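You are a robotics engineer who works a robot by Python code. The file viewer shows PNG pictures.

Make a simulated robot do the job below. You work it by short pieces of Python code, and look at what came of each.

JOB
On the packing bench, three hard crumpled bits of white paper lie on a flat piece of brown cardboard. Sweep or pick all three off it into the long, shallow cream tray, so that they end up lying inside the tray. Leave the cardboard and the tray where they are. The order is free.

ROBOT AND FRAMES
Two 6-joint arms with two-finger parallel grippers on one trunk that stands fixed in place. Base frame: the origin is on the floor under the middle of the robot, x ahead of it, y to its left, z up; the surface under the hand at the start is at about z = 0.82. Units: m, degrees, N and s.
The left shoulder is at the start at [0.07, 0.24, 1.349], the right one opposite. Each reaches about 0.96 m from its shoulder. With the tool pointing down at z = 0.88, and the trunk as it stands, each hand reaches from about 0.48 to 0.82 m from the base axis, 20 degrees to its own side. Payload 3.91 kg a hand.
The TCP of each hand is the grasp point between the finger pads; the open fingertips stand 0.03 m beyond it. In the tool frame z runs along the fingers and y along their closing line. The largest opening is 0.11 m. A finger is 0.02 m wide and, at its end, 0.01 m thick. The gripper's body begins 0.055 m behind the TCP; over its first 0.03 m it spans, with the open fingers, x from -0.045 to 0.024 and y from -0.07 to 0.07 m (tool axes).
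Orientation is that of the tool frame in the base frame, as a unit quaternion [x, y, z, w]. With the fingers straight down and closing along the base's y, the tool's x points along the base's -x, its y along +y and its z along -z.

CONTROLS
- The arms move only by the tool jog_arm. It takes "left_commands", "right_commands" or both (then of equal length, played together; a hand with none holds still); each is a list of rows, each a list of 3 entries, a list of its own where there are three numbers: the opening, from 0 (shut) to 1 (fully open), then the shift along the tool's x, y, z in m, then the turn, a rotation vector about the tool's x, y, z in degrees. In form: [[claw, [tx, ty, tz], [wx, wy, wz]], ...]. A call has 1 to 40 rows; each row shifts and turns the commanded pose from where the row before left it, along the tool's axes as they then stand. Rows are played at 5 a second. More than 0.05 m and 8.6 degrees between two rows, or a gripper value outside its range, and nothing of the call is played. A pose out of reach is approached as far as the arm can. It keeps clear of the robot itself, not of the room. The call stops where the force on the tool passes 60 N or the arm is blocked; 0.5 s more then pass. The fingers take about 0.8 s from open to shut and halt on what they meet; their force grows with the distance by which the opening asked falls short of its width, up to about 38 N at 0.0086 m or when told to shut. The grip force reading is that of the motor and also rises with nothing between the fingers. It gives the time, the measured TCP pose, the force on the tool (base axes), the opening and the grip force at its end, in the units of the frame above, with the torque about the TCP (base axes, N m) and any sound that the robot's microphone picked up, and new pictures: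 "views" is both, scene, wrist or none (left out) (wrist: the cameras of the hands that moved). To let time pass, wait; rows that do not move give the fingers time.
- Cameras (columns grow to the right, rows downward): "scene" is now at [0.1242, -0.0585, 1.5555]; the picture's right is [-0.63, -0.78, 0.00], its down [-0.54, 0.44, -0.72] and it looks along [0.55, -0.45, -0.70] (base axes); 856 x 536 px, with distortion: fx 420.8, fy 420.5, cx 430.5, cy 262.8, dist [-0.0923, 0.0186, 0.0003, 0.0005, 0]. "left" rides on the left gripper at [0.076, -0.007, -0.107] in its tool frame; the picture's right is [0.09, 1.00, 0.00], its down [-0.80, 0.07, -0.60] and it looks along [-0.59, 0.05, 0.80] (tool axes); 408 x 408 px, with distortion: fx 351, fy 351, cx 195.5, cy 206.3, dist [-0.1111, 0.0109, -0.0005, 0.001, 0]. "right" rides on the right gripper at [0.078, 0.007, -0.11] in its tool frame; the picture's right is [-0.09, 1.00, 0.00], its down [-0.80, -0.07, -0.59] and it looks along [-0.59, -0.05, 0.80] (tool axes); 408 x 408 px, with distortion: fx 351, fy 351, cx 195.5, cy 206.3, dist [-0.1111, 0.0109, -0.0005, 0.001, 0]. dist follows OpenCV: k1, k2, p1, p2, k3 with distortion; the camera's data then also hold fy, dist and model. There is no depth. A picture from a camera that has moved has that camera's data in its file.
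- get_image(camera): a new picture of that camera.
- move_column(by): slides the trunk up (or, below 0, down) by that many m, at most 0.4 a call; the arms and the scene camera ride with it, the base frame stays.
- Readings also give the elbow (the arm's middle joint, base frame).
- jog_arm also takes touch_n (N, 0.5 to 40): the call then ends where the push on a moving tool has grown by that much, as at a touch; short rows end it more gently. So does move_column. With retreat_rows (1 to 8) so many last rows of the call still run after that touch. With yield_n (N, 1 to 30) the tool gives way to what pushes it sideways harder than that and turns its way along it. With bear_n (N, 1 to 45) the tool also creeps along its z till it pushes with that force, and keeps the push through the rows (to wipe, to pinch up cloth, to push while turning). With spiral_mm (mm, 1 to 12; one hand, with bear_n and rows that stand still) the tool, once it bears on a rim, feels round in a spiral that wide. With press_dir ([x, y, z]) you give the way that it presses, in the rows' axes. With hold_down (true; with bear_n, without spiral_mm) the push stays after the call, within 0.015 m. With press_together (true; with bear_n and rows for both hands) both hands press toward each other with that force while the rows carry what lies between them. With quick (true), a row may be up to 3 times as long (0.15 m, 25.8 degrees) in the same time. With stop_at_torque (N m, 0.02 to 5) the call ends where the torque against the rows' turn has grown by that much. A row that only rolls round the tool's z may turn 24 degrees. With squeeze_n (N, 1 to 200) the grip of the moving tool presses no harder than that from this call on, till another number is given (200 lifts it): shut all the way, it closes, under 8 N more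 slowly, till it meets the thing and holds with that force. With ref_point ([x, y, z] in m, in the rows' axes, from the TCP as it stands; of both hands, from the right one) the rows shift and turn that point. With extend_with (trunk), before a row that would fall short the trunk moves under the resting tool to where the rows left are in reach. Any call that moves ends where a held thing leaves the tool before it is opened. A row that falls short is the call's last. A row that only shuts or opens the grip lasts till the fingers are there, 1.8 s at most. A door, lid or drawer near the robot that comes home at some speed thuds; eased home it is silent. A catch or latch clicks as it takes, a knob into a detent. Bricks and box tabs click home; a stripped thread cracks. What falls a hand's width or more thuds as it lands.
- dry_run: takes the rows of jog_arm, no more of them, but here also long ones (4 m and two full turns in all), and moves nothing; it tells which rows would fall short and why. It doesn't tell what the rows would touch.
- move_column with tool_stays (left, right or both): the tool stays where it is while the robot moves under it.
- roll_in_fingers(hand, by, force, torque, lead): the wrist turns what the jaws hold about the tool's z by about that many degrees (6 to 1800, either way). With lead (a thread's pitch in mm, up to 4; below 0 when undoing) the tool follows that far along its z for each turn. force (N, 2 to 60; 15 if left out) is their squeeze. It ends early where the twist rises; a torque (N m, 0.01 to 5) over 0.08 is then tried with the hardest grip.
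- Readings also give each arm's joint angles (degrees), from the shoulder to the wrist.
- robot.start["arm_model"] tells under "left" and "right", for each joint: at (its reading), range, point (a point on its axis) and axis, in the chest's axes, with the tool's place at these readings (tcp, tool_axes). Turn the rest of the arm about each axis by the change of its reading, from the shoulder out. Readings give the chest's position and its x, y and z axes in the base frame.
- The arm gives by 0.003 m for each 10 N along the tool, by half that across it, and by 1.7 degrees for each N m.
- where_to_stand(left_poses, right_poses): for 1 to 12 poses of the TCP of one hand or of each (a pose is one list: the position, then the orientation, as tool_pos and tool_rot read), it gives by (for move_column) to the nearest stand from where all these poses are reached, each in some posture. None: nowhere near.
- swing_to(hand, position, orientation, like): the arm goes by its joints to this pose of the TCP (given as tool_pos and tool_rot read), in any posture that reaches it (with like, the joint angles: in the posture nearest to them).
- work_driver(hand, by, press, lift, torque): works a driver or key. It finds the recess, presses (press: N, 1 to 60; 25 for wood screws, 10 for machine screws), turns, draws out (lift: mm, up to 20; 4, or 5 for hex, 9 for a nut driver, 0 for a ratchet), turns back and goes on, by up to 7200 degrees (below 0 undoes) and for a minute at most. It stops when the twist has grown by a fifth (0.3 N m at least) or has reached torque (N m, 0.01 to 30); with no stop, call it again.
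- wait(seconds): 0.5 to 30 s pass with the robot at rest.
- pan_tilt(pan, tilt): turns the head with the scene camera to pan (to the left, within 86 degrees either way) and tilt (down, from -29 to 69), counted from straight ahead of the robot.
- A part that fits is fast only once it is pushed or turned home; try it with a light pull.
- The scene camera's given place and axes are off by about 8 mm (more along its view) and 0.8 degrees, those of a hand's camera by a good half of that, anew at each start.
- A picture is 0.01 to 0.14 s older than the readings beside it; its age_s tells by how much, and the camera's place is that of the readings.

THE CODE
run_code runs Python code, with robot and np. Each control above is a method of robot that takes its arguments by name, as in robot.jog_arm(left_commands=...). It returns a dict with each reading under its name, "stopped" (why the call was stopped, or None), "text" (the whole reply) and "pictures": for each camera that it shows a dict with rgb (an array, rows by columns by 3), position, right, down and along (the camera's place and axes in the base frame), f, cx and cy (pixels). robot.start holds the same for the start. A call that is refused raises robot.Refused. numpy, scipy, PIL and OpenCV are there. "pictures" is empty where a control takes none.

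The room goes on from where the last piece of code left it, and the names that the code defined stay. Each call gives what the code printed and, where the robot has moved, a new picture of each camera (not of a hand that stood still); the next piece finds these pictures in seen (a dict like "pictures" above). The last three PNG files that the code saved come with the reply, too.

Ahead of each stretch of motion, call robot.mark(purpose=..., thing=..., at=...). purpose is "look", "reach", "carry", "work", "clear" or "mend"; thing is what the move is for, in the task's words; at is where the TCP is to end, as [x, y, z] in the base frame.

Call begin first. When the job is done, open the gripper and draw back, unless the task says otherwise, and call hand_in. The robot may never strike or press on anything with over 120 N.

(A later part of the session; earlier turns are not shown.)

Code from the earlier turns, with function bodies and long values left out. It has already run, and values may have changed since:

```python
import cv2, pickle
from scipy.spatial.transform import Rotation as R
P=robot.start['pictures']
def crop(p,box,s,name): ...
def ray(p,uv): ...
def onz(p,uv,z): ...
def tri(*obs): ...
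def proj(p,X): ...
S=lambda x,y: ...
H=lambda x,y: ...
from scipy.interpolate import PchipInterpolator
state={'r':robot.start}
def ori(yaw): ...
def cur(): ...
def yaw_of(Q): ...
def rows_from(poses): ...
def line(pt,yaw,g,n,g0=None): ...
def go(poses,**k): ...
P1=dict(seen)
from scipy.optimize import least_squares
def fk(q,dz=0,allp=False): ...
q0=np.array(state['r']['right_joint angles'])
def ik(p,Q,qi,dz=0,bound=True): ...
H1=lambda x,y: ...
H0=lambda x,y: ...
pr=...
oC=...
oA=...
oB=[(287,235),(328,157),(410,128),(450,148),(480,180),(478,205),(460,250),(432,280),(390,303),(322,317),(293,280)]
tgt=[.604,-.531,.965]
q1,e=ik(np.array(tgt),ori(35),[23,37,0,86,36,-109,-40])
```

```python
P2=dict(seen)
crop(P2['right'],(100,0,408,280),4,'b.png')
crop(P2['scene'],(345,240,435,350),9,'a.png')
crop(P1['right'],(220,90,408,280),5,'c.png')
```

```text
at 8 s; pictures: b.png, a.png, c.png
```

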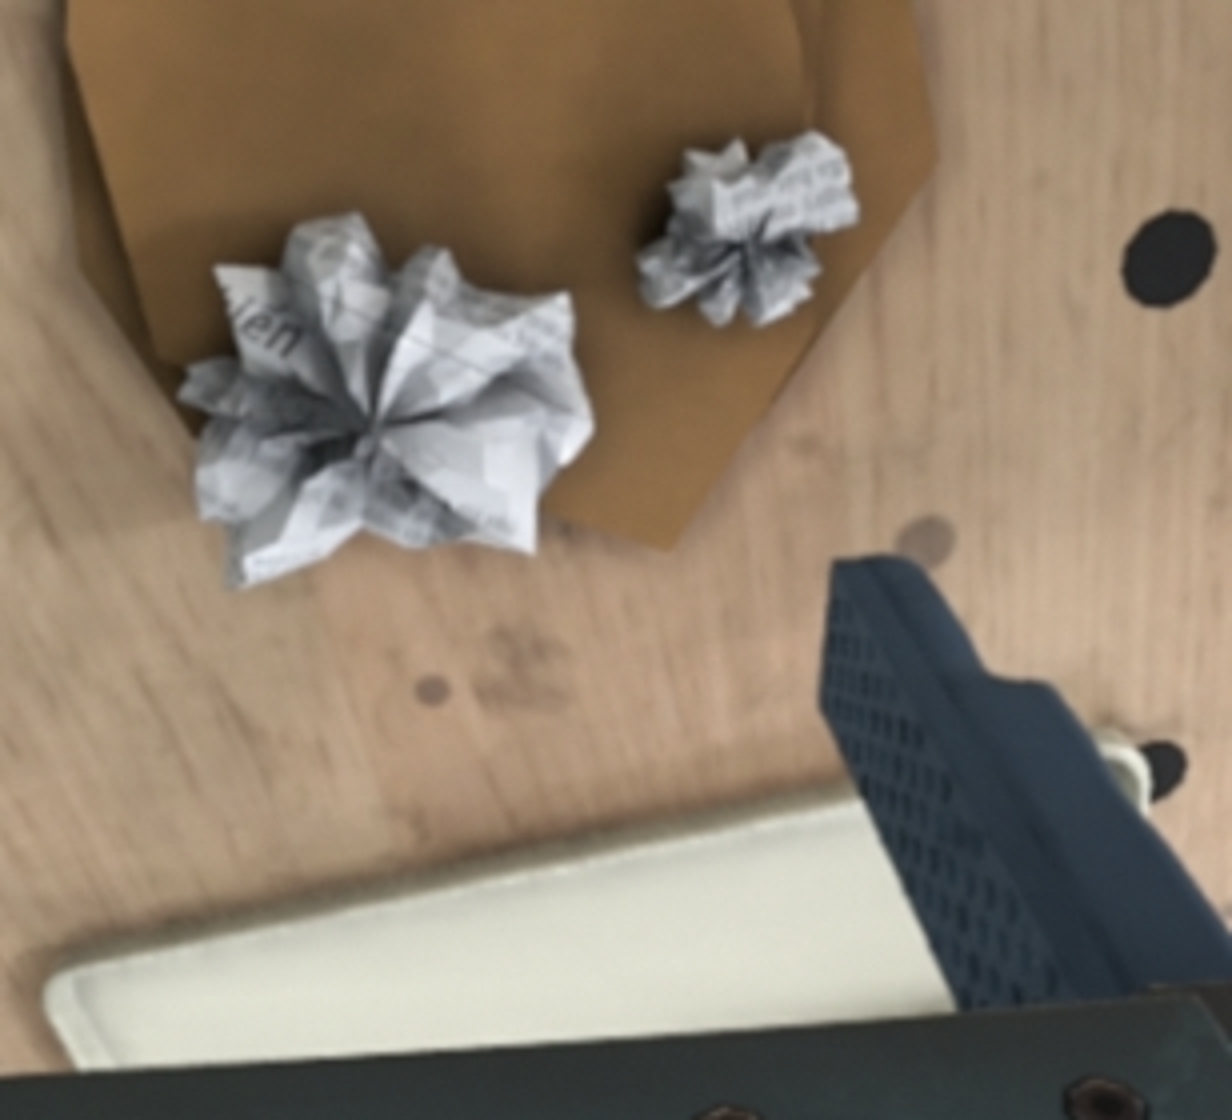

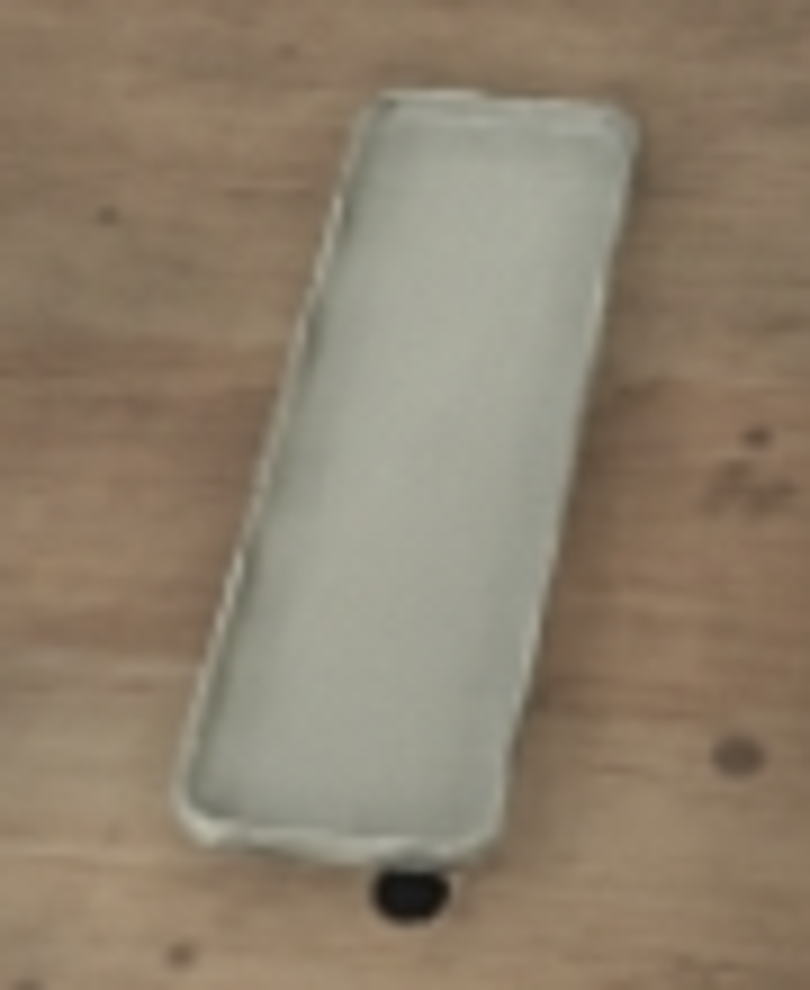

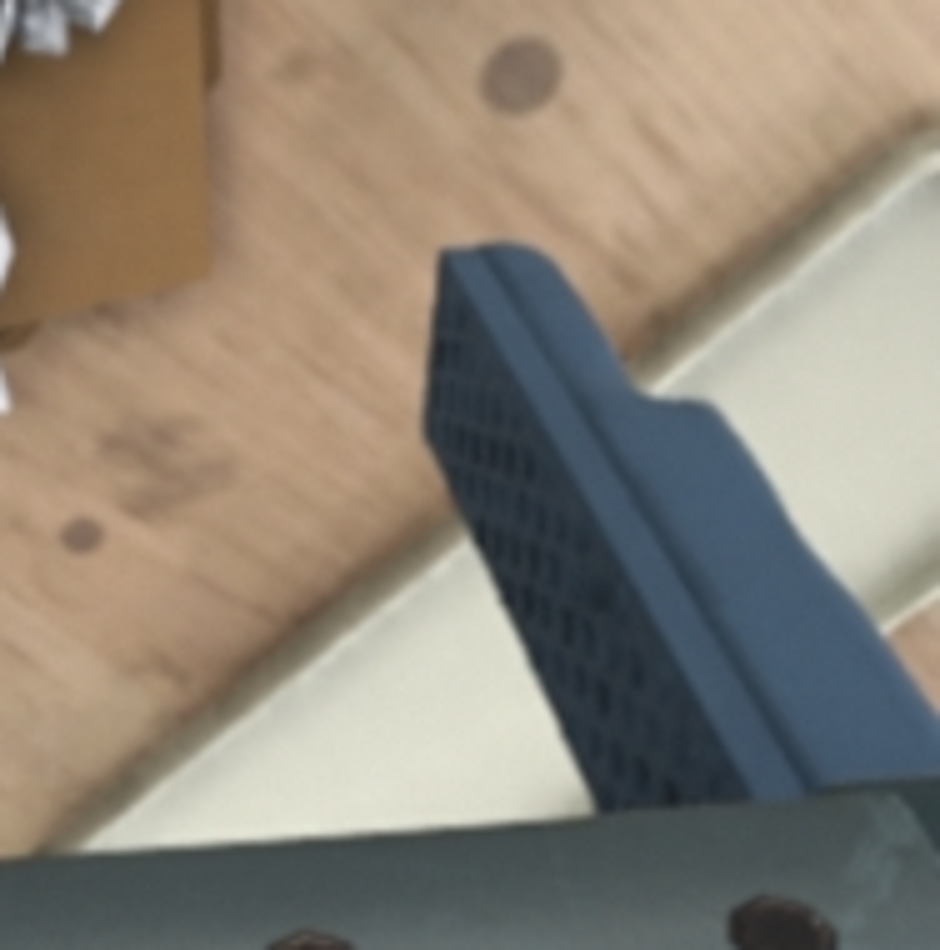

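```python
H2=lambda x,y:(100+(x+.5)/4-.5,(y+.5)/4-.5)
H1c=lambda x,y:(220+(x+.5)/5-.5,90+(y+.5)/5-.5)
S2=lambda x,y:(345+(x+.5)/9-.5,240+(y+.5)/9-.5)
S1=lambda x,y:(430+(x+.5)/11-.5,260+(y+.5)/11-.5)
views={'0':(P['right'],np.array(robot.start['right_tool_pos']),R.from_quat(robot.start['right_tool_rot'])),
'1':(P1['right'],np.array([0.5593,-0.5136,0.9642]),R.from_quat([0,1,.001,-.001])),'2':(P2['right'],*cur()),'s':(P['scene'],None,None),'t':(P2['scene'],None,None)}
obs={'h2':{'0':H(660,470),'1':(335,9),'2':H2(1169,259),'s':S(533,622)},
'h3':{'0':H(405,278),'s':S(819,648)},'h4':{'0':H(102,55),'s':(561.5,354)},'knot2':{'0':H(106,436),'s':S(938,431)},
'knot':{'0':H(665,611),'1':H1c(520,75),'2':H2(926,542),'t':S2(738,756)},
'knot3':{'0':H0(810,859),'1':H1c(82,535),'2':H2(432,690),'t':S2(757,436)},
'knot4':{'0':H0(47,850),'2':(33.5,67.5)},
'cbL':{'0':H0(880,676),'1':H1(968,580),'2':H2(670,550),'t':S1(78,486)},
'cb2':{'0':H0(829,270),'1':H1(968,115),'2':H2(938,160),'t':S1(348,765)},
'Ctip':{'0':H0(497,940),'1':H1(607,832),'2':H2(240,588)},'Cl':{'0':H0(322,742),'1':H1(432,620),'2':H2(216,266)},'Cr':{'0':H0(692,815),'1':H1(806,686),'2':H2(534,553)},
'Cmid':{'0':H0(497,808),'1':H1(612,672),'2':H2(375,428)},'Ctop':{'1':H1(692,477),'2':H2(568,292)},
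'Amid':{'1':H1(812,345),'2':H2(745,245)},'Atip':{'0':H0(652,575),'1':H1(780,428),'2':H2(648,304)},
'B':{'0':H0(255,388),'1':H1(385,222),'t':S1(697,457)},'A':{'0':H0(680,475),'1':H1(815,318),'2':H2(750,228),'t':S1(368,548)},'C':{'0':H0(512,775),'1':H1(620,652),'2':H2(388,400),'t':S1(345,290)}}
flat=['h2','h3','h4','knot','knot2','knot3','knot4']
def corr(p,Q,c):
    q=dict(p)
    if Q is None: d=R.from_rotvec(c[9:12]);q['position']=p['position']+c[6:9]
    else: d=R.from_rotvec(Q.apply(c[3:6]));q['position']=p['position']+Q.apply(c[:3])
    for k in('right','down','along'):q[k]=d.apply(p[k])
    return q
names=list(obs)
tips=[((1,1),H1c(443,250)),((-1,1),H1c(425,435)),((1,-1),H1(192,640)),((-1,-1),H1(238,775))]
def res(x):
    c=x[:12];z0,hw,tz,hy=x[12:16];X=x[16:].reshape(-1,3);V={k:corr(v[0],v[2],c) for k,v in views.items()}
    o=[c[:3]/.003,c[3:6]/np.radians(.35),c[6:9]/.007,c[9:]/np.radians(.6),[(z0-.82)/.005,(hw-.009)/.003,(tz-.03)/.003,(hy-.055)/.0007]]
    for n,Xi in zip(names,X):
        for k,uv in obs[n].items(): o.append((proj(V[k],Xi)[0]-uv)/(3 if n in'ABC' else (.7 if n in flat else 1.2)))
        if n in flat:o.append([(Xi[2]-z0)/.0005])
    for (sx,sy),uv in tips:o.append((proj(V['2'],views['2'][1]+views['2'][2].apply([sx*hw,sy*hy,tz]))[0]-uv)/1.5)
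    return np.concatenate(o)
x0=np.r_[np.zeros(12),.818,.009,.03,.055,np.concatenate([tri(*[(views[k][0],uv) for k,uv in obs[n].items()])[0] for n in names])]
s=least_squares(res,x0,x_scale=.005,loss='soft_l1');cal=s.x[:12];print(s.cost,cal,s.x[12:16])
for n,X in zip(names,s.x[16:].reshape(-1,3)):print(n,X)
V={k:corr(v[0],v[2],cal) for k,v in views.items()}
for z in(.825,.83,.835,.84):
    print(z,'scene',[onz(V['t'],S2(*a),z)[:2] for a in[(368,88),(645,103),(490,862),(165,832)]])
    print('  near rim',[onz(V['2'],H2(*a),z)[:2].sum()/2**.5 for a in[(100,968),(850,800)]],[onz(V['1'],H1c(*a),z)[:2].sum()/2**.5 for a in[(90,845),(655,388),(930,155)]],[onz(V['t'],S2(*a),z)[:2].sum()/2**.5 for a in[(600,290),(533,640)]])
    print('  far rim',onz(V['1'],H1c(915,608),z)[:2].sum()/2**.5,onz(V['0'],H(905,742),z)[:2].sum()/2**.5,[onz(V['t'],S2(*a),z)[:2].sum()/2**.5 for a in[(325,250),(207,680)]])
```

```text
11.606587152972704 [ 0.0029  0.005   0.0007 -0.0042 -0.0025  0.0008  0.0086 -0.0021 -0.0033
 -0.0025 -0.0046  0.0067] [0.8146 0.0092 0.0255 0.0525]
h2 [ 0.5149 -0.4095  0.8146]
h3 [ 0.4302 -0.4947  0.8145]
h4 [ 0.3458 -0.5793  0.8145]
knot2 [ 0.4785 -0.6227  0.8146]
knot [ 0.583  -0.4108  0.8146]
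knot3 [ 0.6633 -0.4806  0.8145]
knot4 [ 0.6478 -0.6383  0.8145]
cbL [ 0.6082 -0.4599  0.8242]
cb2 [ 0.5248 -0.4595  0.8159]
Ctip [ 0.6415 -0.5342  0.8538]
Cl [ 0.5974 -0.5612  0.8435]
Cr [ 0.6105 -0.4939  0.8562]
Cmid [ 0.6044 -0.5281  0.8564]
Ctop [ 0.5725 -0.511   0.8476]
Amid [ 0.5526 -0.4896  0.8442]
Atip [ 0.5691 -0.4956  0.8382]
B [ 0.529  -0.5574  0.8327]
A [ 0.5506 -0.4881  0.8366]
C [ 0.6026 -0.5268  0.8494]
0.825 scene [array([ 0.8313, -0.4721]), array([ 0.7766, -0.53  ]), array([ 0.5892, -0.3411]), array([ 0.6443, -0.2858])]
  near rim [np.float64(0.1763991626212889), np.float64(0.17499970993164618)] [np.float64(0.17669324398940583), np.float64(0.17669394585597814), np.float64(0.17609865873337788)] [np.float64(0.1764835490052619), np.float64(0.17572786710043353)]
  far rim 0.2551920138531198 0.25217749408923196 [np.float64(0.2534829402702421), np.float64(0.2533928578420301)]
0.83 scene [array([ 0.8265, -0.4692]), array([ 0.7722, -0.5268]), array([ 0.5861, -0.3391]), array([ 0.6408, -0.2842])]
  near rim [np.float64(0.1723394639025502), np.float64(0.17096813051023965)] [np.float64(0.17279831254519154), np.float64(0.17279900021740494), np.float64(0.1722157520199001)] [np.float64(0.17562420772065931), np.float64(0.17487372462156744)]
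  far rim 0.2497095446063993 0.24753473086511016 [np.float64(0.25209387229182634), np.float64(0.2520044095966548)]
0.835 scene [array([ 0.8217, -0.4664]), array([ 0.7678, -0.5236]), array([ 0.5829, -0.3372]), array([ 0.6373, -0.2827])]
  near rim [np.float64(0.16827976518381144), np.float64(0.16693655108883315)] [np.float64(0.1689033811009773), np.float64(0.1689040545788317), np.float64(0.16833284530642229)] [np.float64(0.17476486643605665), np.float64(0.17401958214270125)]
  far rim 0.2442270753596787 0.2428919676409884 [np.float64(0.2507048043134107), np.float64(0.2506159613512797)]
0.84 scene [array([ 0.8169, -0.4636]), array([ 0.7634, -0.5203]), array([ 0.5798, -0.3353]), array([ 0.6337, -0.2811])]
  near rim [np.float64(0.16422006646507264), np.float64(0.16290497166742668)] [np.float64(0.16500844965676298), np.float64(0.16500910894025844), np.float64(0.16444993859294452)] [np.float64(0.173905525151454), np.float64(0.1731654396638352)]
  far rim 0.23874460611295809 0.23824920441686667 [np.float64(0.2493157363349949), np.float64(0.2492275131059045)]
at 8 s; pictures: none, as the robot has not moved
```

```python
for (sx,sy),uv in tips: print(uv,proj(P2['right'],views['2'][1]+views['2'][2].apply([sx*.009,sy*.055,.03])),proj(V['2'],views['2'][1]+views['2'][2].apply([sx*.009,sy*.055,.03])))
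oC2=[(216,266),(290,228),(355,212),(440,246),(568,292),(594,425),(534,553),(240,588),(198,510),(180,395)]
for v,o,Hf in[('1',oC,H1),('2',oC2,H2)]:
    W=np.array([onz(V[v],Hf(*a),.849) for a in o])[:,:2]
    for y in(5,15,25,30,45):
        u=ori(y).apply([0,1,0])[:2];w=ori(y).apply([1,0,0])[:2];a=W@u;b=W@w
        print(v,y,round(np.ptp(a),4),round(np.ptp(b),4),u*(a.max()+a.min())/2+w*(b.max()+b.min())/2)
for pt,yaw in [((.604,-.526,.862),15),((.75,-.447,.856),30),((.75,-.447,.92),30),((.66,-.357,.85),45),((.529,-.558,.856),45),((.529,-.558,.856),-50),((.529,-.558,.856),120)]:
    print(pt,yaw,robot.dry_run(right_commands=rows_from(line(pt,yaw,1,20)))['text'])
```

```text
(308.2, 139.6) [[324.6846 128.2949]] [[311.6448 134.7574]]
(304.6, 176.6) [[320.0594 164.3894]] [[307.8017 170.2015]]
(67.625, 159.625) [[ 75.6895 148.0324]] [[ 65.1382 155.0797]]
(79.125, 193.375) [[ 86.173  181.7408]] [[ 76.2287 188.0108]]
1 5 0.0684 0.0703 [ 0.6082 -0.5242]
1 15 0.0686 0.0695 [ 0.6052 -0.5224]
1 25 0.0697 0.0666 [ 0.6023 -0.5232]
1 30 0.0718 0.0643 [ 0.6014 -0.5244]
1 45 0.0761 0.0628 [ 0.6022 -0.5258]
2 5 0.0685 0.0701 [ 0.6087 -0.526 ]
2 15 0.0676 0.0676 [ 0.6074 -0.5253]
2 25 0.0686 0.0658 [ 0.6047 -0.5257]
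2 30 0.0684 0.0641 [ 0.6034 -0.5262]
2 45 0.0687 0.0642 [ 0.6042 -0.5279]
(0.604, -0.526, 0.862) 15 every row is in reach
(0.75, -0.447, 0.856) 30 every row is in reach
(0.75, -0.447, 0.92) 30 every row is in reach
(0.66, -0.357, 0.85) 45 every row is in reach
(0.529, -0.558, 0.856) 45 every row is in reach
(0.529, -0.558, 0.856) -50 every row is in reach
(0.529, -0.558, 0.856) 120 every row is in reach
at 8 s; pictures: scene
```

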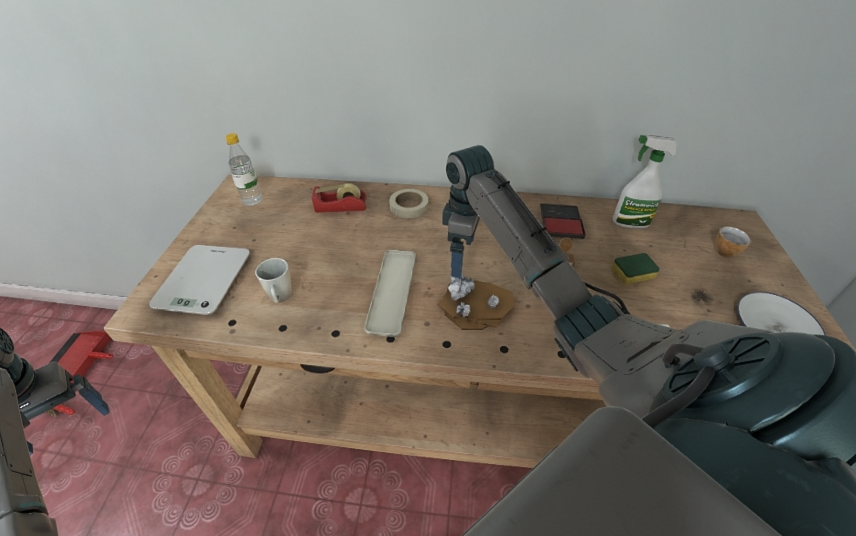

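```python
def path(wps,g0,ns):
    # wps: (pos,yaw,grip); ns rows per leg; smooth through the waypoints
    p,Q=cur();y0=yaw_of(Q);tilt=(Q*ori(y0).inv()).as_rotvec()
    K=np.array([np.r_[p,y0,g0]]+[np.r_[w[0],w[1],w[2]] for w in wps]);t=np.r_[0,np.cumsum(ns)]
    f=PchipInterpolator(np.r_[-1,t,t[-1]+1],np.vstack([K[0],K,K[-1]]));out=[]
    for i in range(1,t[-1]+1):
        k=f(i);out.append((k[:3],R.from_rotvec(tilt*max(0,1-i/min(5,t[-1])))*ori(k[3]),k[4]))
    return out
robot.mark(purpose='reach',thing='big crumpled bit of paper',at=[.605,-.525,.863])
r=go(path([((.605,-.525,.905),15,.88),((.605,-.525,.863),15,.88)],1,[5,4]))
```

```text
time_s: 10.2
left_tool_pos: [0.7235, 0.2397, 0.9292]
left_tool_rot: [0.0, 1.0, 0.001, -0.002]
left_contact_force: [-0.5, -0.2, -0.2]
left_torque: [0.02, 0.02, 0.01]
left_grip_width: 0.11
left_gripper_force: 0.0
left_joint angles: [43.1, 0.0, 0.0, 59.4, -0.1, -102.5, 0.0]
left_elbow: [0.3675, 0.2408, 1.0641]
right_tool_pos: [0.6061, -0.5249, 0.8629]
right_tool_rot: [-0.136, 0.991, -0.002, 0.0]
right_contact_force: [0.3, -0.5, -0.7]
right_torque: [-0.01, 0.01, -0.01]
right_grip_width: 0.0981
right_gripper_force: 0.0
right_joint angles: [27.2, 29.3, 0.0, 65.8, 25.6, -95.3, -27.1]
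right_elbow: [0.2524, -0.441, 1.0404]
right joints allow a turn about the tool's z of: [200.0, -140.0]
trunk travel left (down, up): [-0.844, 0.096]
chest position: [0.0052, -0.0021, 1.3465]
chest axes: [[1.0, 0.0, -0.0035], [0.0, 1.0, 0.001], [0.0035, -0.001, 1.0]]
head pan, tilt: [-39.1, 44.1]
at 10 s; pictures: scene, right
```

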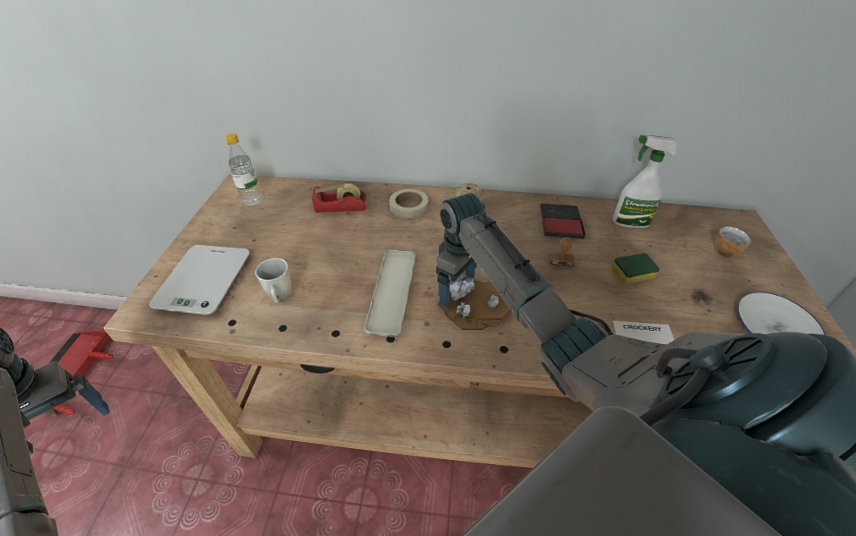

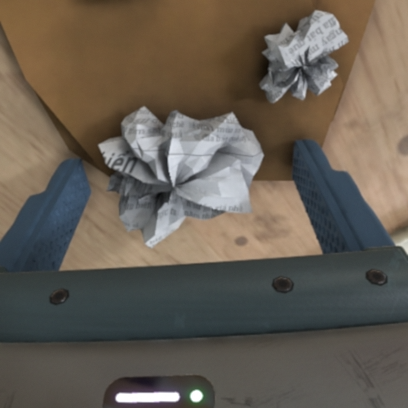

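```python
P3=dict(seen);views['3']=(P3['right'],*cur())
r=robot.jog_arm(right_commands=[[0,[0,0,0],[0,0,0]]],squeeze_n=10);state['r']=r;print(r['text'])
crop(P3['right'],(60,0,368,280),4,'b.png')
```

```text
time_s: 13.9
left_tool_pos: [0.7237, 0.2396, 0.929]
left_tool_rot: [0.0, 1.0, 0.001, -0.002]
left_contact_force: [-0.6, 0.5, -0.4]
left_mean force: [0.01, -0.01, 0.03]
left_torque: [0.03, 0.0, -0.01]
left_grip_width: 0.11
left_gripper_force: 0.1
left_joint angles: [43.1, 0.0, 0.0, 59.4, -0.1, -102.5, 0.0]
left_elbow: [0.3675, 0.2408, 1.0641]
right_tool_pos: [0.6062, -0.5246, 0.8629]
right_tool_rot: [-0.135, 0.991, -0.004, 0.001]
right_contact_force: [0.0, 0.3, 0.0]
right_mean force: [-0.01, 0.02, 0.0]
right_torque: [0.0, 0.0, 0.02]
right_grip_width: 0.0576
right_gripper_force: 4.4
right_joint angles: [27.1, 29.3, 0.0, 65.9, 25.7, -95.3, -27.1]
right_elbow: [0.2499, -0.441, 1.0393]
right joints allow a turn about the tool's z of: [200.0, -140.0]
trunk travel left (down, up): [-0.844, 0.096]
chest position: [0.0054, -0.0021, 1.3464]
chest axes: [[1.0, 0.0, -0.0037], [0.0, 1.0, 0.001], [0.0037, -0.001, 1.0]]
head pan, tilt: [-39.1, 44.1]
at 14 s; pictures: scene, right, b.png
```

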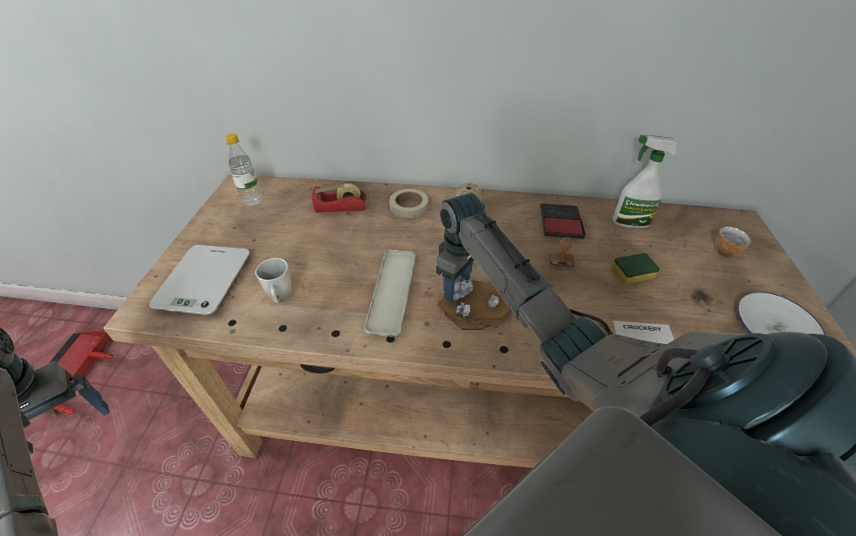

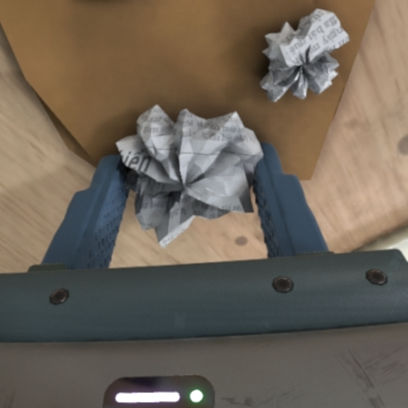

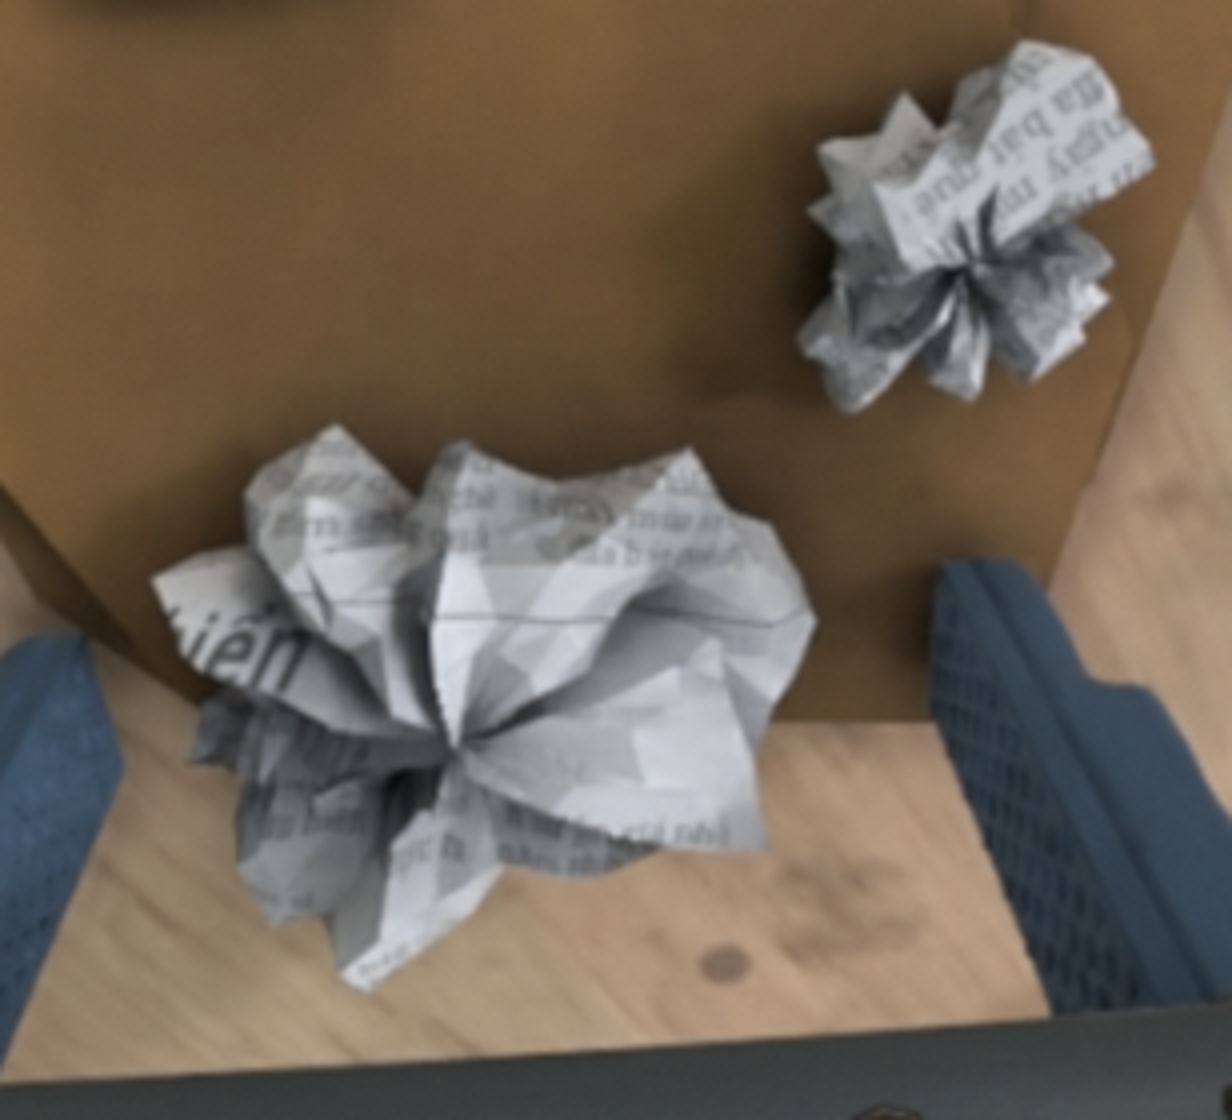

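```python
robot.mark(purpose='carry',thing='big crumpled bit of paper',at=[.750,-.447,.856])
r=go(path([((.609,-.523,.90),15,0),((.68,-.485,.92),23,0),((.750,-.447,.882),30,0)],0,[3,4,5]))
```

```text
time_s: 16.9
left_tool_pos: [0.7233, 0.2399, 0.9292]
left_tool_rot: [0.0, 1.0, 0.001, -0.002]
left_contact_force: [0.2, -0.6, -0.1]
left_torque: [0.01, 0.04, -0.01]
left_grip_width: 0.11
left_gripper_force: 0.0
left_joint angles: [43.0, 0.0, 0.0, 59.7, -0.1, -102.6, 0.0]
left_elbow: [0.3662, 0.2417, 1.0609]
right_tool_pos: [0.7495, -0.4469, 0.8829]
right_tool_rot: [-0.258, 0.966, -0.002, -0.003]
right_contact_force: [0.0, 0.9, -0.2]
right_torque: [0.03, 0.02, -0.01]
right_grip_width: 0.0506
right_gripper_force: 7.4
right_joint angles: [54.7, 16.2, 0.0, 27.7, 9.1, -83.5, -44.3]
right_elbow: [0.4061, -0.3557, 1.1375]
right joints allow a turn about the tool's z of: [210.0, -120.0]
trunk travel left (down, up): [-0.844, 0.096]
chest position: [0.0051, -0.001, 1.348]
chest axes: [[1.0, 0.0, -0.004], [0.0, 1.0, 0.0007], [0.004, -0.0007, 1.0]]
head pan, tilt: [-39.1, 44.1]
at 17 s; pictures: scene, right
```

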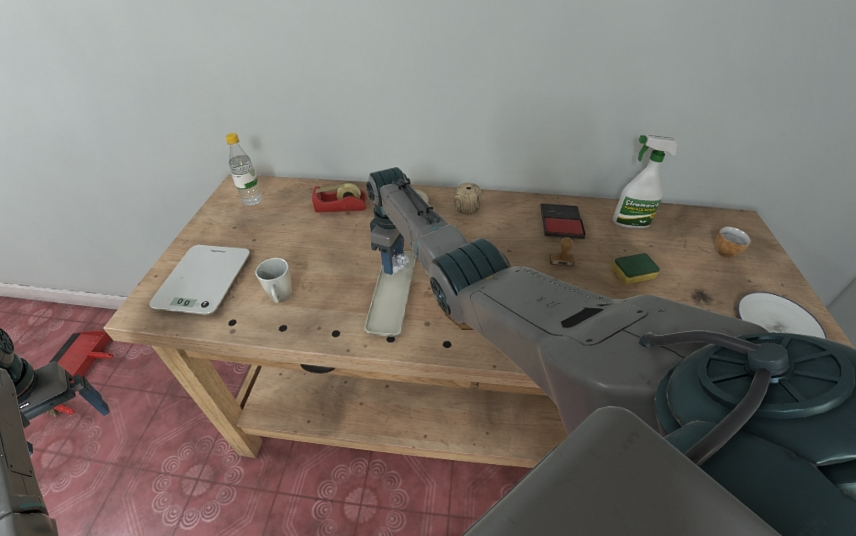

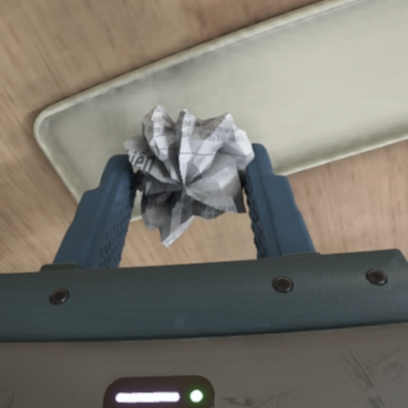

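```python
P4=dict(seen);views['4']=(P4['right'],*cur());V={k:corr(v[0],v[2],cal) for k,v in views.items()}
for z in(.822,.825,.828,.831):
    print(z,[round(onz(V['4'],a,z)[:2].sum()/2**.5,4) for a in[(60,104),(200,48),(325,2),(290,171),(400,139)]],onz(V['4'],(55,168),z))
H3=lambda x,y:(60+(x+.5)/4-.5,(y+.5)/4-.5)
print('Amid',tri((V['1'],H1(812,345)),(V['2'],H2(745,245)),(V['3'],H3(965,270))))
print('knot3',tri((V['1'],H1c(82,535)),(V['2'],H2(432,690)),(V['3'],H3(724,964))))
print('Cmid',tri((V['1'],H1(612,672)),(V['2'],H2(375,428)),(V['3'],H3(455,748))))
print('Ctip',onz(V['4'],(166,247),.874),'Ctop',onz(V['4'],(229,113),.868),onz(V['4'],(159,104),.865))
crop(P4['right'],(0,0,408,280),3,'b.png')
```

```text
0.822 [np.float64(0.1728), np.float64(0.1728), np.float64(0.1722), np.float64(0.2526), np.float64(0.2532)] [ 0.7975 -0.5088  0.822 ]
0.825 [np.float64(0.1722), np.float64(0.1722), np.float64(0.1716), np.float64(0.2506), np.float64(0.2512)] [ 0.7954 -0.5083  0.825 ]
0.828 [np.float64(0.1716), np.float64(0.1716), np.float64(0.171), np.float64(0.2486), np.float64(0.2492)] [ 0.7932 -0.5077  0.828 ]
0.831 [np.float64(0.171), np.float64(0.171), np.float64(0.1704), np.float64(0.2466), np.float64(0.2472)] [ 0.7911 -0.5072  0.831 ]
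Amid (array([ 0.5531, -0.4897,  0.8417]), [np.float64(0.0007592285599273832), np.float64(0.0008733416491625175), np.float64(0.0012490586070089153)])
knot3 (array([ 0.6641, -0.481 ,  0.8138]), [np.float64(0.0008064492854927853), np.float64(0.0006393613076544155), np.float64(0.0014250496060230554)])
Cmid (array([ 0.6045, -0.5289,  0.8562]), [np.float64(0.0008102210026011724), np.float64(0.0008162956160124796), np.float64(0.001568711903941966)])
Ctip [ 0.7808 -0.4434  0.874 ] Ctop [ 0.7135 -0.4458  0.868 ] [ 0.7223 -0.4706  0.865 ]
at 17 s; pictures: b.png
```

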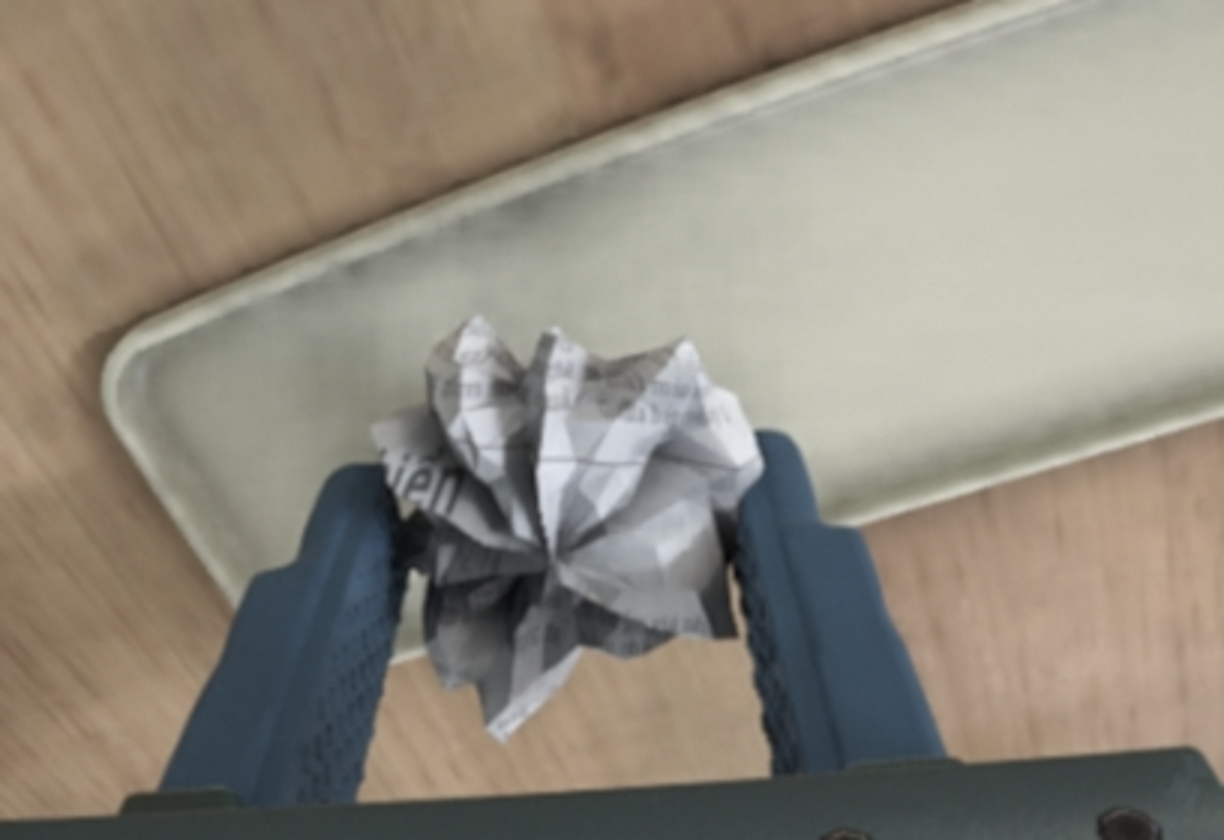

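```python
r=go(line((.750,-.447,.856),30,0,4),touch_n=3)
robot.mark(purpose='clear',thing='big crumpled bit of paper',at=[.750,-.447,.856])
r=robot.jog_arm(right_commands=[[.78,[0,0,0],[0,0,0]]]);state['r']=r;print(r['text'])
```

```text
time_s: 18.8
left_tool_pos: [0.7239, 0.2397, 0.9291]
left_tool_rot: [0.0, 1.0, 0.001, -0.002]
left_contact_force: [-0.1, 0.2, -0.2]
left_torque: [-0.01, 0.02, 0.01]
left_grip_width: 0.11
left_gripper_force: 0.0
left_joint angles: [43.0, 0.0, 0.0, 59.7, -0.1, -102.6, 0.0]
left_elbow: [0.3662, 0.2417, 1.0609]
right_tool_pos: [0.7537, -0.4472, 0.8578]
right_tool_rot: [-0.259, 0.966, 0.001, 0.001]
right_contact_force: [0.1, 0.2, 1.6]
right_torque: [0.0, -0.04, 0.01]
right_grip_width: 0.0506
right_gripper_force: 7.2
right_joint angles: [59.4, 15.8, 0.0, 14.5, 8.4, -74.7, -45.8]
right_elbow: [0.4194, -0.3509, 1.1637]
right joints allow a turn about the tool's z of: [220.0, -120.0]
trunk travel left (down, up): [-0.843, 0.097]
chest position: [0.0056, -0.0013, 1.3475]
chest axes: [[1.0, 0.0, -0.0044], [0.0, 1.0, 0.0009], [0.0044, -0.0009, 1.0]]
head pan, tilt: [-39.1, 44.1]
stopped in row 4 (right hand): the force on the tool changed by as much as was asked; the commanded pose now lies on the row's line, as far along as the tool got
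time_s: 19.7
left_tool_pos: [0.7235, 0.24, 0.9291]
left_tool_rot: [0.0, 1.0, 0.001, -0.002]
left_contact_force: [0.4, -0.5, 0.3]
left_mean force: [-0.24, -0.09, 0.36]
left_torque: [0.01, -0.02, -0.01]
left_grip_width: 0.11
left_gripper_force: 0.1
left_joint angles: [43.0, 0.0, 0.0, 59.7, -0.1, -102.6, 0.0]
left_elbow: [0.3662, 0.2417, 1.0609]
right_tool_pos: [0.7532, -0.4469, 0.858]
right_tool_rot: [-0.259, 0.966, 0.002, 0.001]
right_contact_force: [1.1, -0.6, -0.3]
right_mean force: [-0.12, 0.0, -0.08]
right_torque: [0.0, -0.03, 0.01]
right_grip_width: 0.0856
right_gripper_force: 0.0
right_joint angles: [59.6, 15.7, 0.0, 14.1, 8.4, -74.6, -45.9]
right_elbow: [0.4214, -0.3525, 1.1649]
right joints allow a turn about the tool's z of: [220.0, -120.0]
trunk travel left (down, up): [-0.843, 0.097]
chest position: [0.0052, -0.0009, 1.3475]
chest axes: [[1.0, 0.0, -0.0041], [0.0, 1.0, 0.0006], [0.0041, -0.0006, 1.0]]
head pan, tilt: [-39.1, 44.1]
at 20 s; pictures: scene, right
```

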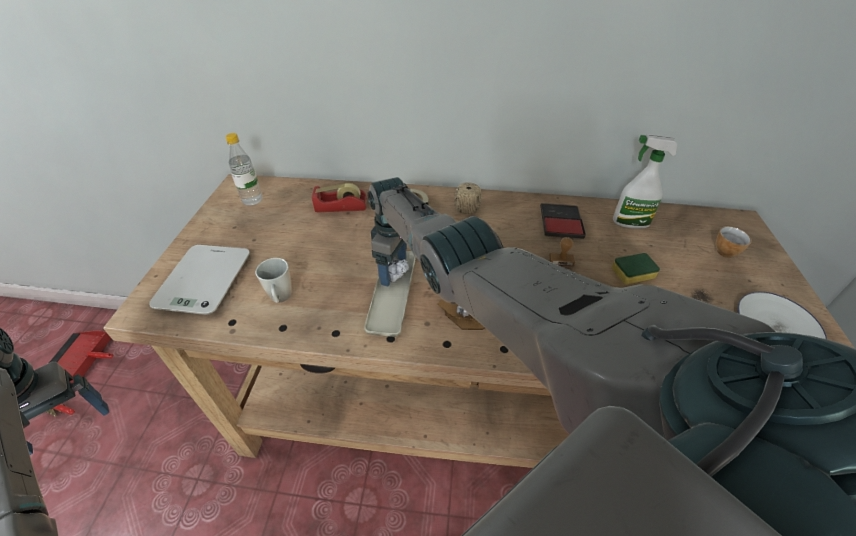

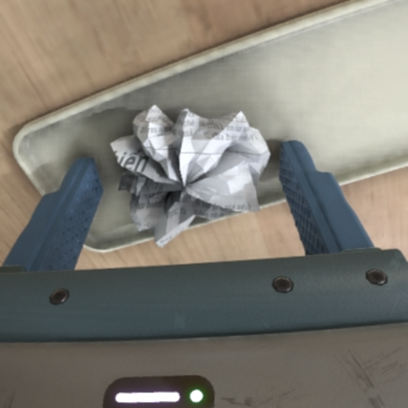

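```python
P5=dict(seen);views['5']=(P5['right'],*cur())
robot.mark(purpose='reach',thing='second crumpled bit of paper',at=[.551,-.489,.895])
r=go(path([((.749,-.448,.905),30,.78),((.66,-.468,.93),28,.7),((.551,-.489,.895),25,.58)],.78,[3,4,6]))
```

```text
time_s: 22.7
left_tool_pos: [0.7234, 0.2396, 0.9293]
left_tool_rot: [0.0, 1.0, 0.001, -0.002]
left_contact_force: [0.3, -0.7, 0.1]
left_torque: [0.01, -0.02, -0.01]
left_grip_width: 0.11
left_gripper_force: 0.1
left_joint angles: [43.2, 0.0, 0.0, 59.3, -0.1, -102.5, 0.0]
left_elbow: [0.3638, 0.2375, 1.0604]
right_tool_pos: [0.548, -0.4876, 0.8954]
right_tool_rot: [-0.215, 0.977, 0.001, 0.002]
right_contact_force: [-0.5, 0.0, -0.2]
right_torque: [0.01, -0.02, -0.01]
right_grip_width: 0.0644
right_gripper_force: 0.0
right_joint angles: [17.1, 32.6, 0.0, 85.3, 32.0, -102.8, -27.5]
right_elbow: [0.1895, -0.4652, 1.0215]
right joints allow a turn about the tool's z of: [200.0, -140.0]
trunk travel left (down, up): [-0.843, 0.097]
chest position: [0.0047, -0.0022, 1.3471]
chest axes: [[1.0, 0.0001, -0.0031], [-0.0001, 1.0, 0.0011], [0.0031, -0.0011, 1.0]]
head pan, tilt: [-39.1, 44.1]
at 23 s; pictures: scene, right
```

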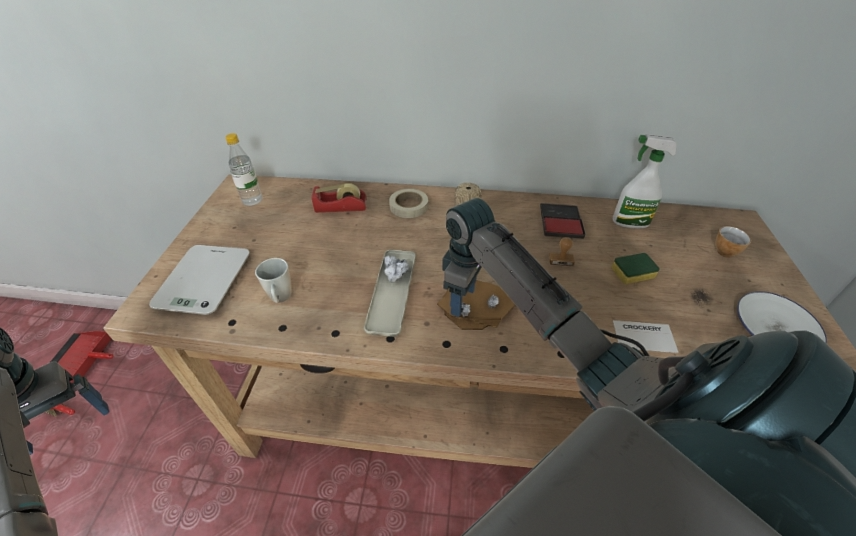

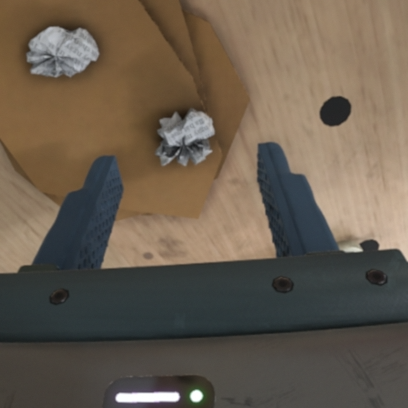

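```python
P6=dict(seen);views['6']=(P6['right'],*cur());V={k:corr(v[0],v[2],cal) for k,v in views.items()}
print('A',onz(V['6'],(185.5,138.5),.837),tri((V['1'],H1(815,318)),(V['2'],H2(750,228)),(V['3'],H3(975,230)),(V['6'],(185.5,138.5))))
print('B',onz(V['6'],(62,52),.833),tri((V['1'],H1(385,222)),(V['0'],H0(255,388)),(V['6'],(62,52))))
print('cbL',tri((V['1'],H1(968,580)),(V['2'],H2(670,550)),(V['6'],(198,217))))
print('h2',onz(V['6'],(335.5,111),.8146))
crop(P6['right'],(0,0,300,240),4,'b.png')
```

```text
A [ 0.5482 -0.489   0.837 ] (array([ 0.5507, -0.4881,  0.8335]), [np.float64(0.0009545819092187768), np.float64(0.0009422434033076722), np.float64(0.0005120080845793), np.float64(0.0009321687388860109)])
B [ 0.5264 -0.5586  0.833 ] (array([ 0.528 , -0.5577,  0.8331]), [np.float64(0.001046431750452891), np.float64(0.00078859346804127), np.float64(0.0018088560863030617)])
cbL (array([ 0.6094, -0.459 ,  0.8199]), [np.float64(0.0010419330944172556), np.float64(0.0009403606826231994), np.float64(0.0012972780724891202)])
h2 [ 0.5122 -0.4105  0.8146]
at 23 s; pictures: b.png
```

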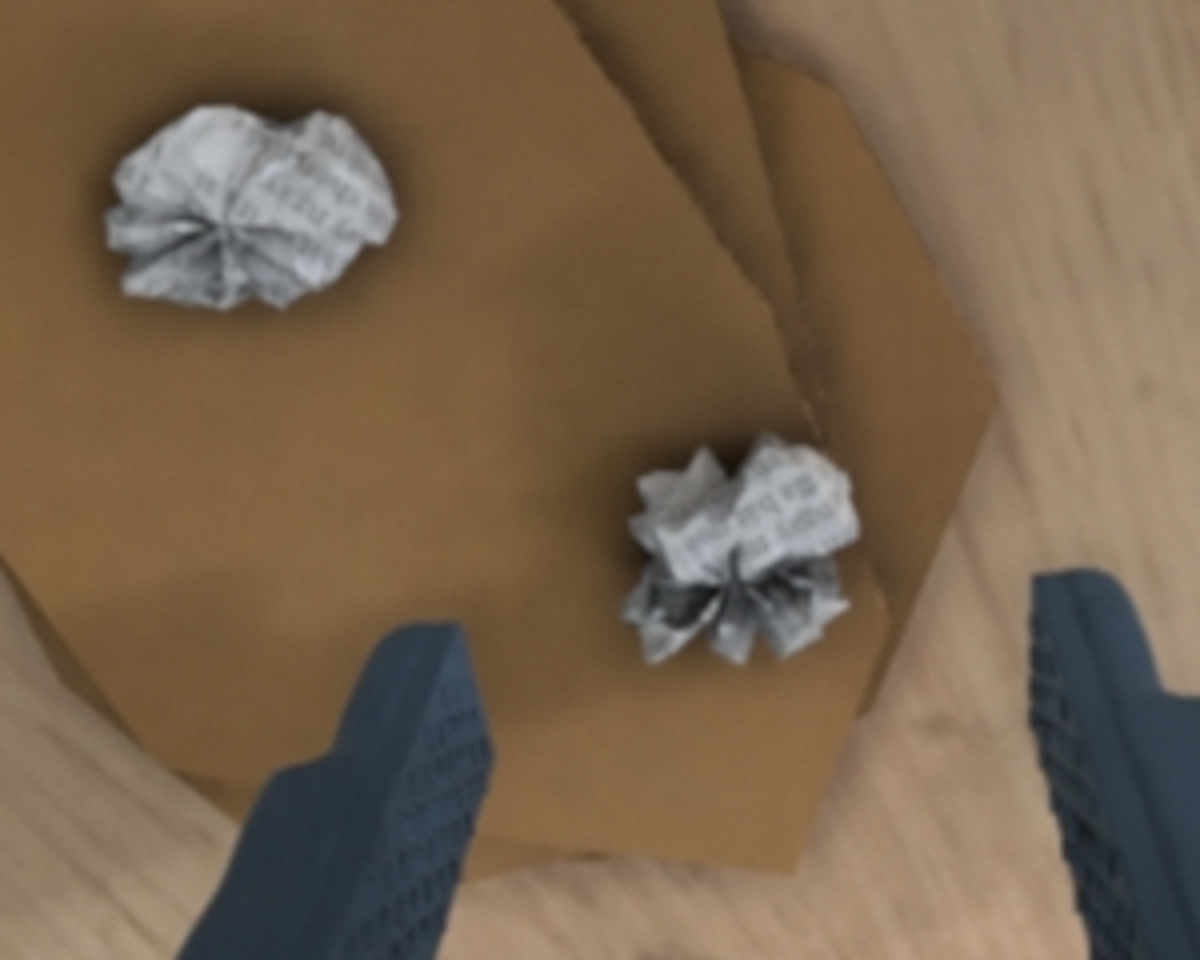

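```python
robot.mark(purpose='reach',thing='second crumpled bit of paper',at=[.550,-.4885,.857])
r=go(line((.550,-.4885,.857),23,.5,4),touch_n=3)
if not r['stopped']:
    r=robot.jog_arm(right_commands=[[0,[0,0,0],[0,0,0]]],squeeze_n=10);state['r']=r;print(r['text'])
```

```text
time_s: 25.0
left_tool_pos: [0.7237, 0.2396, 0.9291]
left_tool_rot: [0.0, 1.0, 0.001, -0.002]
left_contact_force: [1.4, 0.6, -0.4]
left_torque: [0.01, -0.02, 0.02]
left_grip_width: 0.11
left_gripper_force: 0.1
left_joint angles: [43.2, 0.0, 0.0, 59.4, -0.1, -102.5, 0.0]
left_elbow: [0.3646, 0.2405, 1.0613]
right_tool_pos: [0.5508, -0.4906, 0.8603]
right_tool_rot: [-0.199, 0.98, -0.002, -0.001]
right_contact_force: [-0.6, 0.0, 0.0]
right_torque: [-0.01, -0.02, 0.0]
right_grip_width: 0.0552
right_gripper_force: 0.1
right_joint angles: [16.8, 30.5, 0.0, 80.7, 29.2, -98.6, -27.8]
right_elbow: [0.1924, -0.4489, 1.0143]
right joints allow a turn about the tool's z of: [200.0, -140.0]
trunk travel left (down, up): [-0.843, 0.097]
chest position: [0.0051, -0.0021, 1.3471]
chest axes: [[1.0, 0.0, -0.0034], [0.0, 1.0, 0.0011], [0.0034, -0.0011, 1.0]]
head pan, tilt: [-39.1, 44.1]
stopped in row 4 (right hand): the force on the tool changed by as much as was asked; the commanded pose now lies on the row's line, as far along as the tool got
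at 25 s; pictures: scene, right
```

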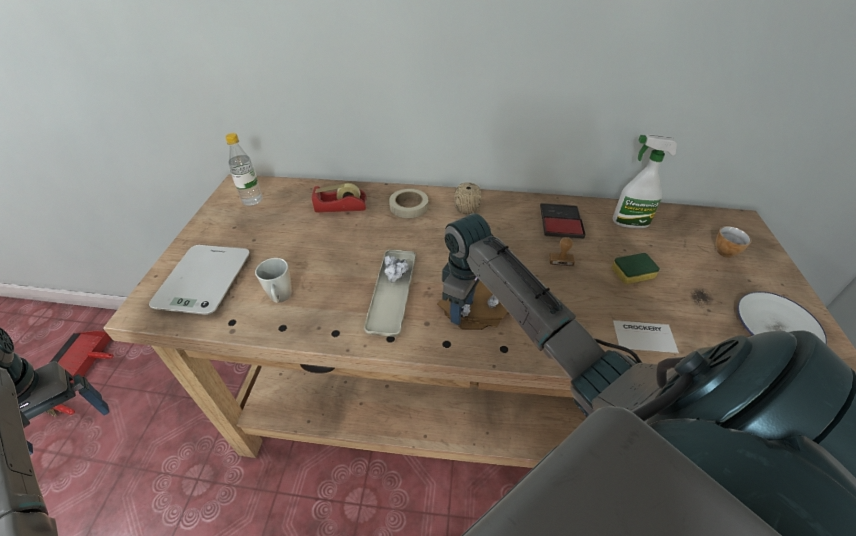

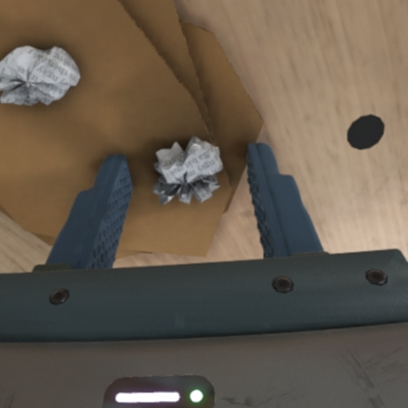

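```python
P7=dict(seen);views['7']=(P7['right'],*cur());V={k:corr(v[0],v[2],cal) for k,v in views.items()}
crop(P7['right'],(0,0,300,270),4,'b.png')
crop(P7['scene'],(430,260,520,340),11,'a.png')
def blob(p,uv,thr=70):
    g=cv2.cvtColor(np.asarray(p['rgb']).astype(np.uint8),cv2.COLOR_RGB2GRAY);n,l,st,c=cv2.connectedComponentsWithStats((g<thr).astype(np.uint8));return c[l[int(uv[1]),int(uv[0])]]
for v,uv in[('0',(220,156)),('2',(392,64)),('6',(335,111)),('7',(365,132))]:
    b=blob(views[v][0],uv,85);print(v,b,onz(V[v],b,.8146),onz(V[v],b,.82))
```

```text
0 [219.758  156.6051] [ 0.5152 -0.4098  0.8146] [ 0.5122 -0.41    0.82  ]
2 [391.7708  64.338 ] [ 0.5149 -0.4097  0.8146] [ 0.5152 -0.413   0.82  ]
6 [335.0098 110.6783] [ 0.5122 -0.4109  0.8146] [ 0.511  -0.4138  0.82  ]
7 [365.2508 131.6576] [ 0.5139 -0.412   0.8146] [ 0.5125 -0.4154  0.82  ]
at 25 s; pictures: b.png, a.png
```

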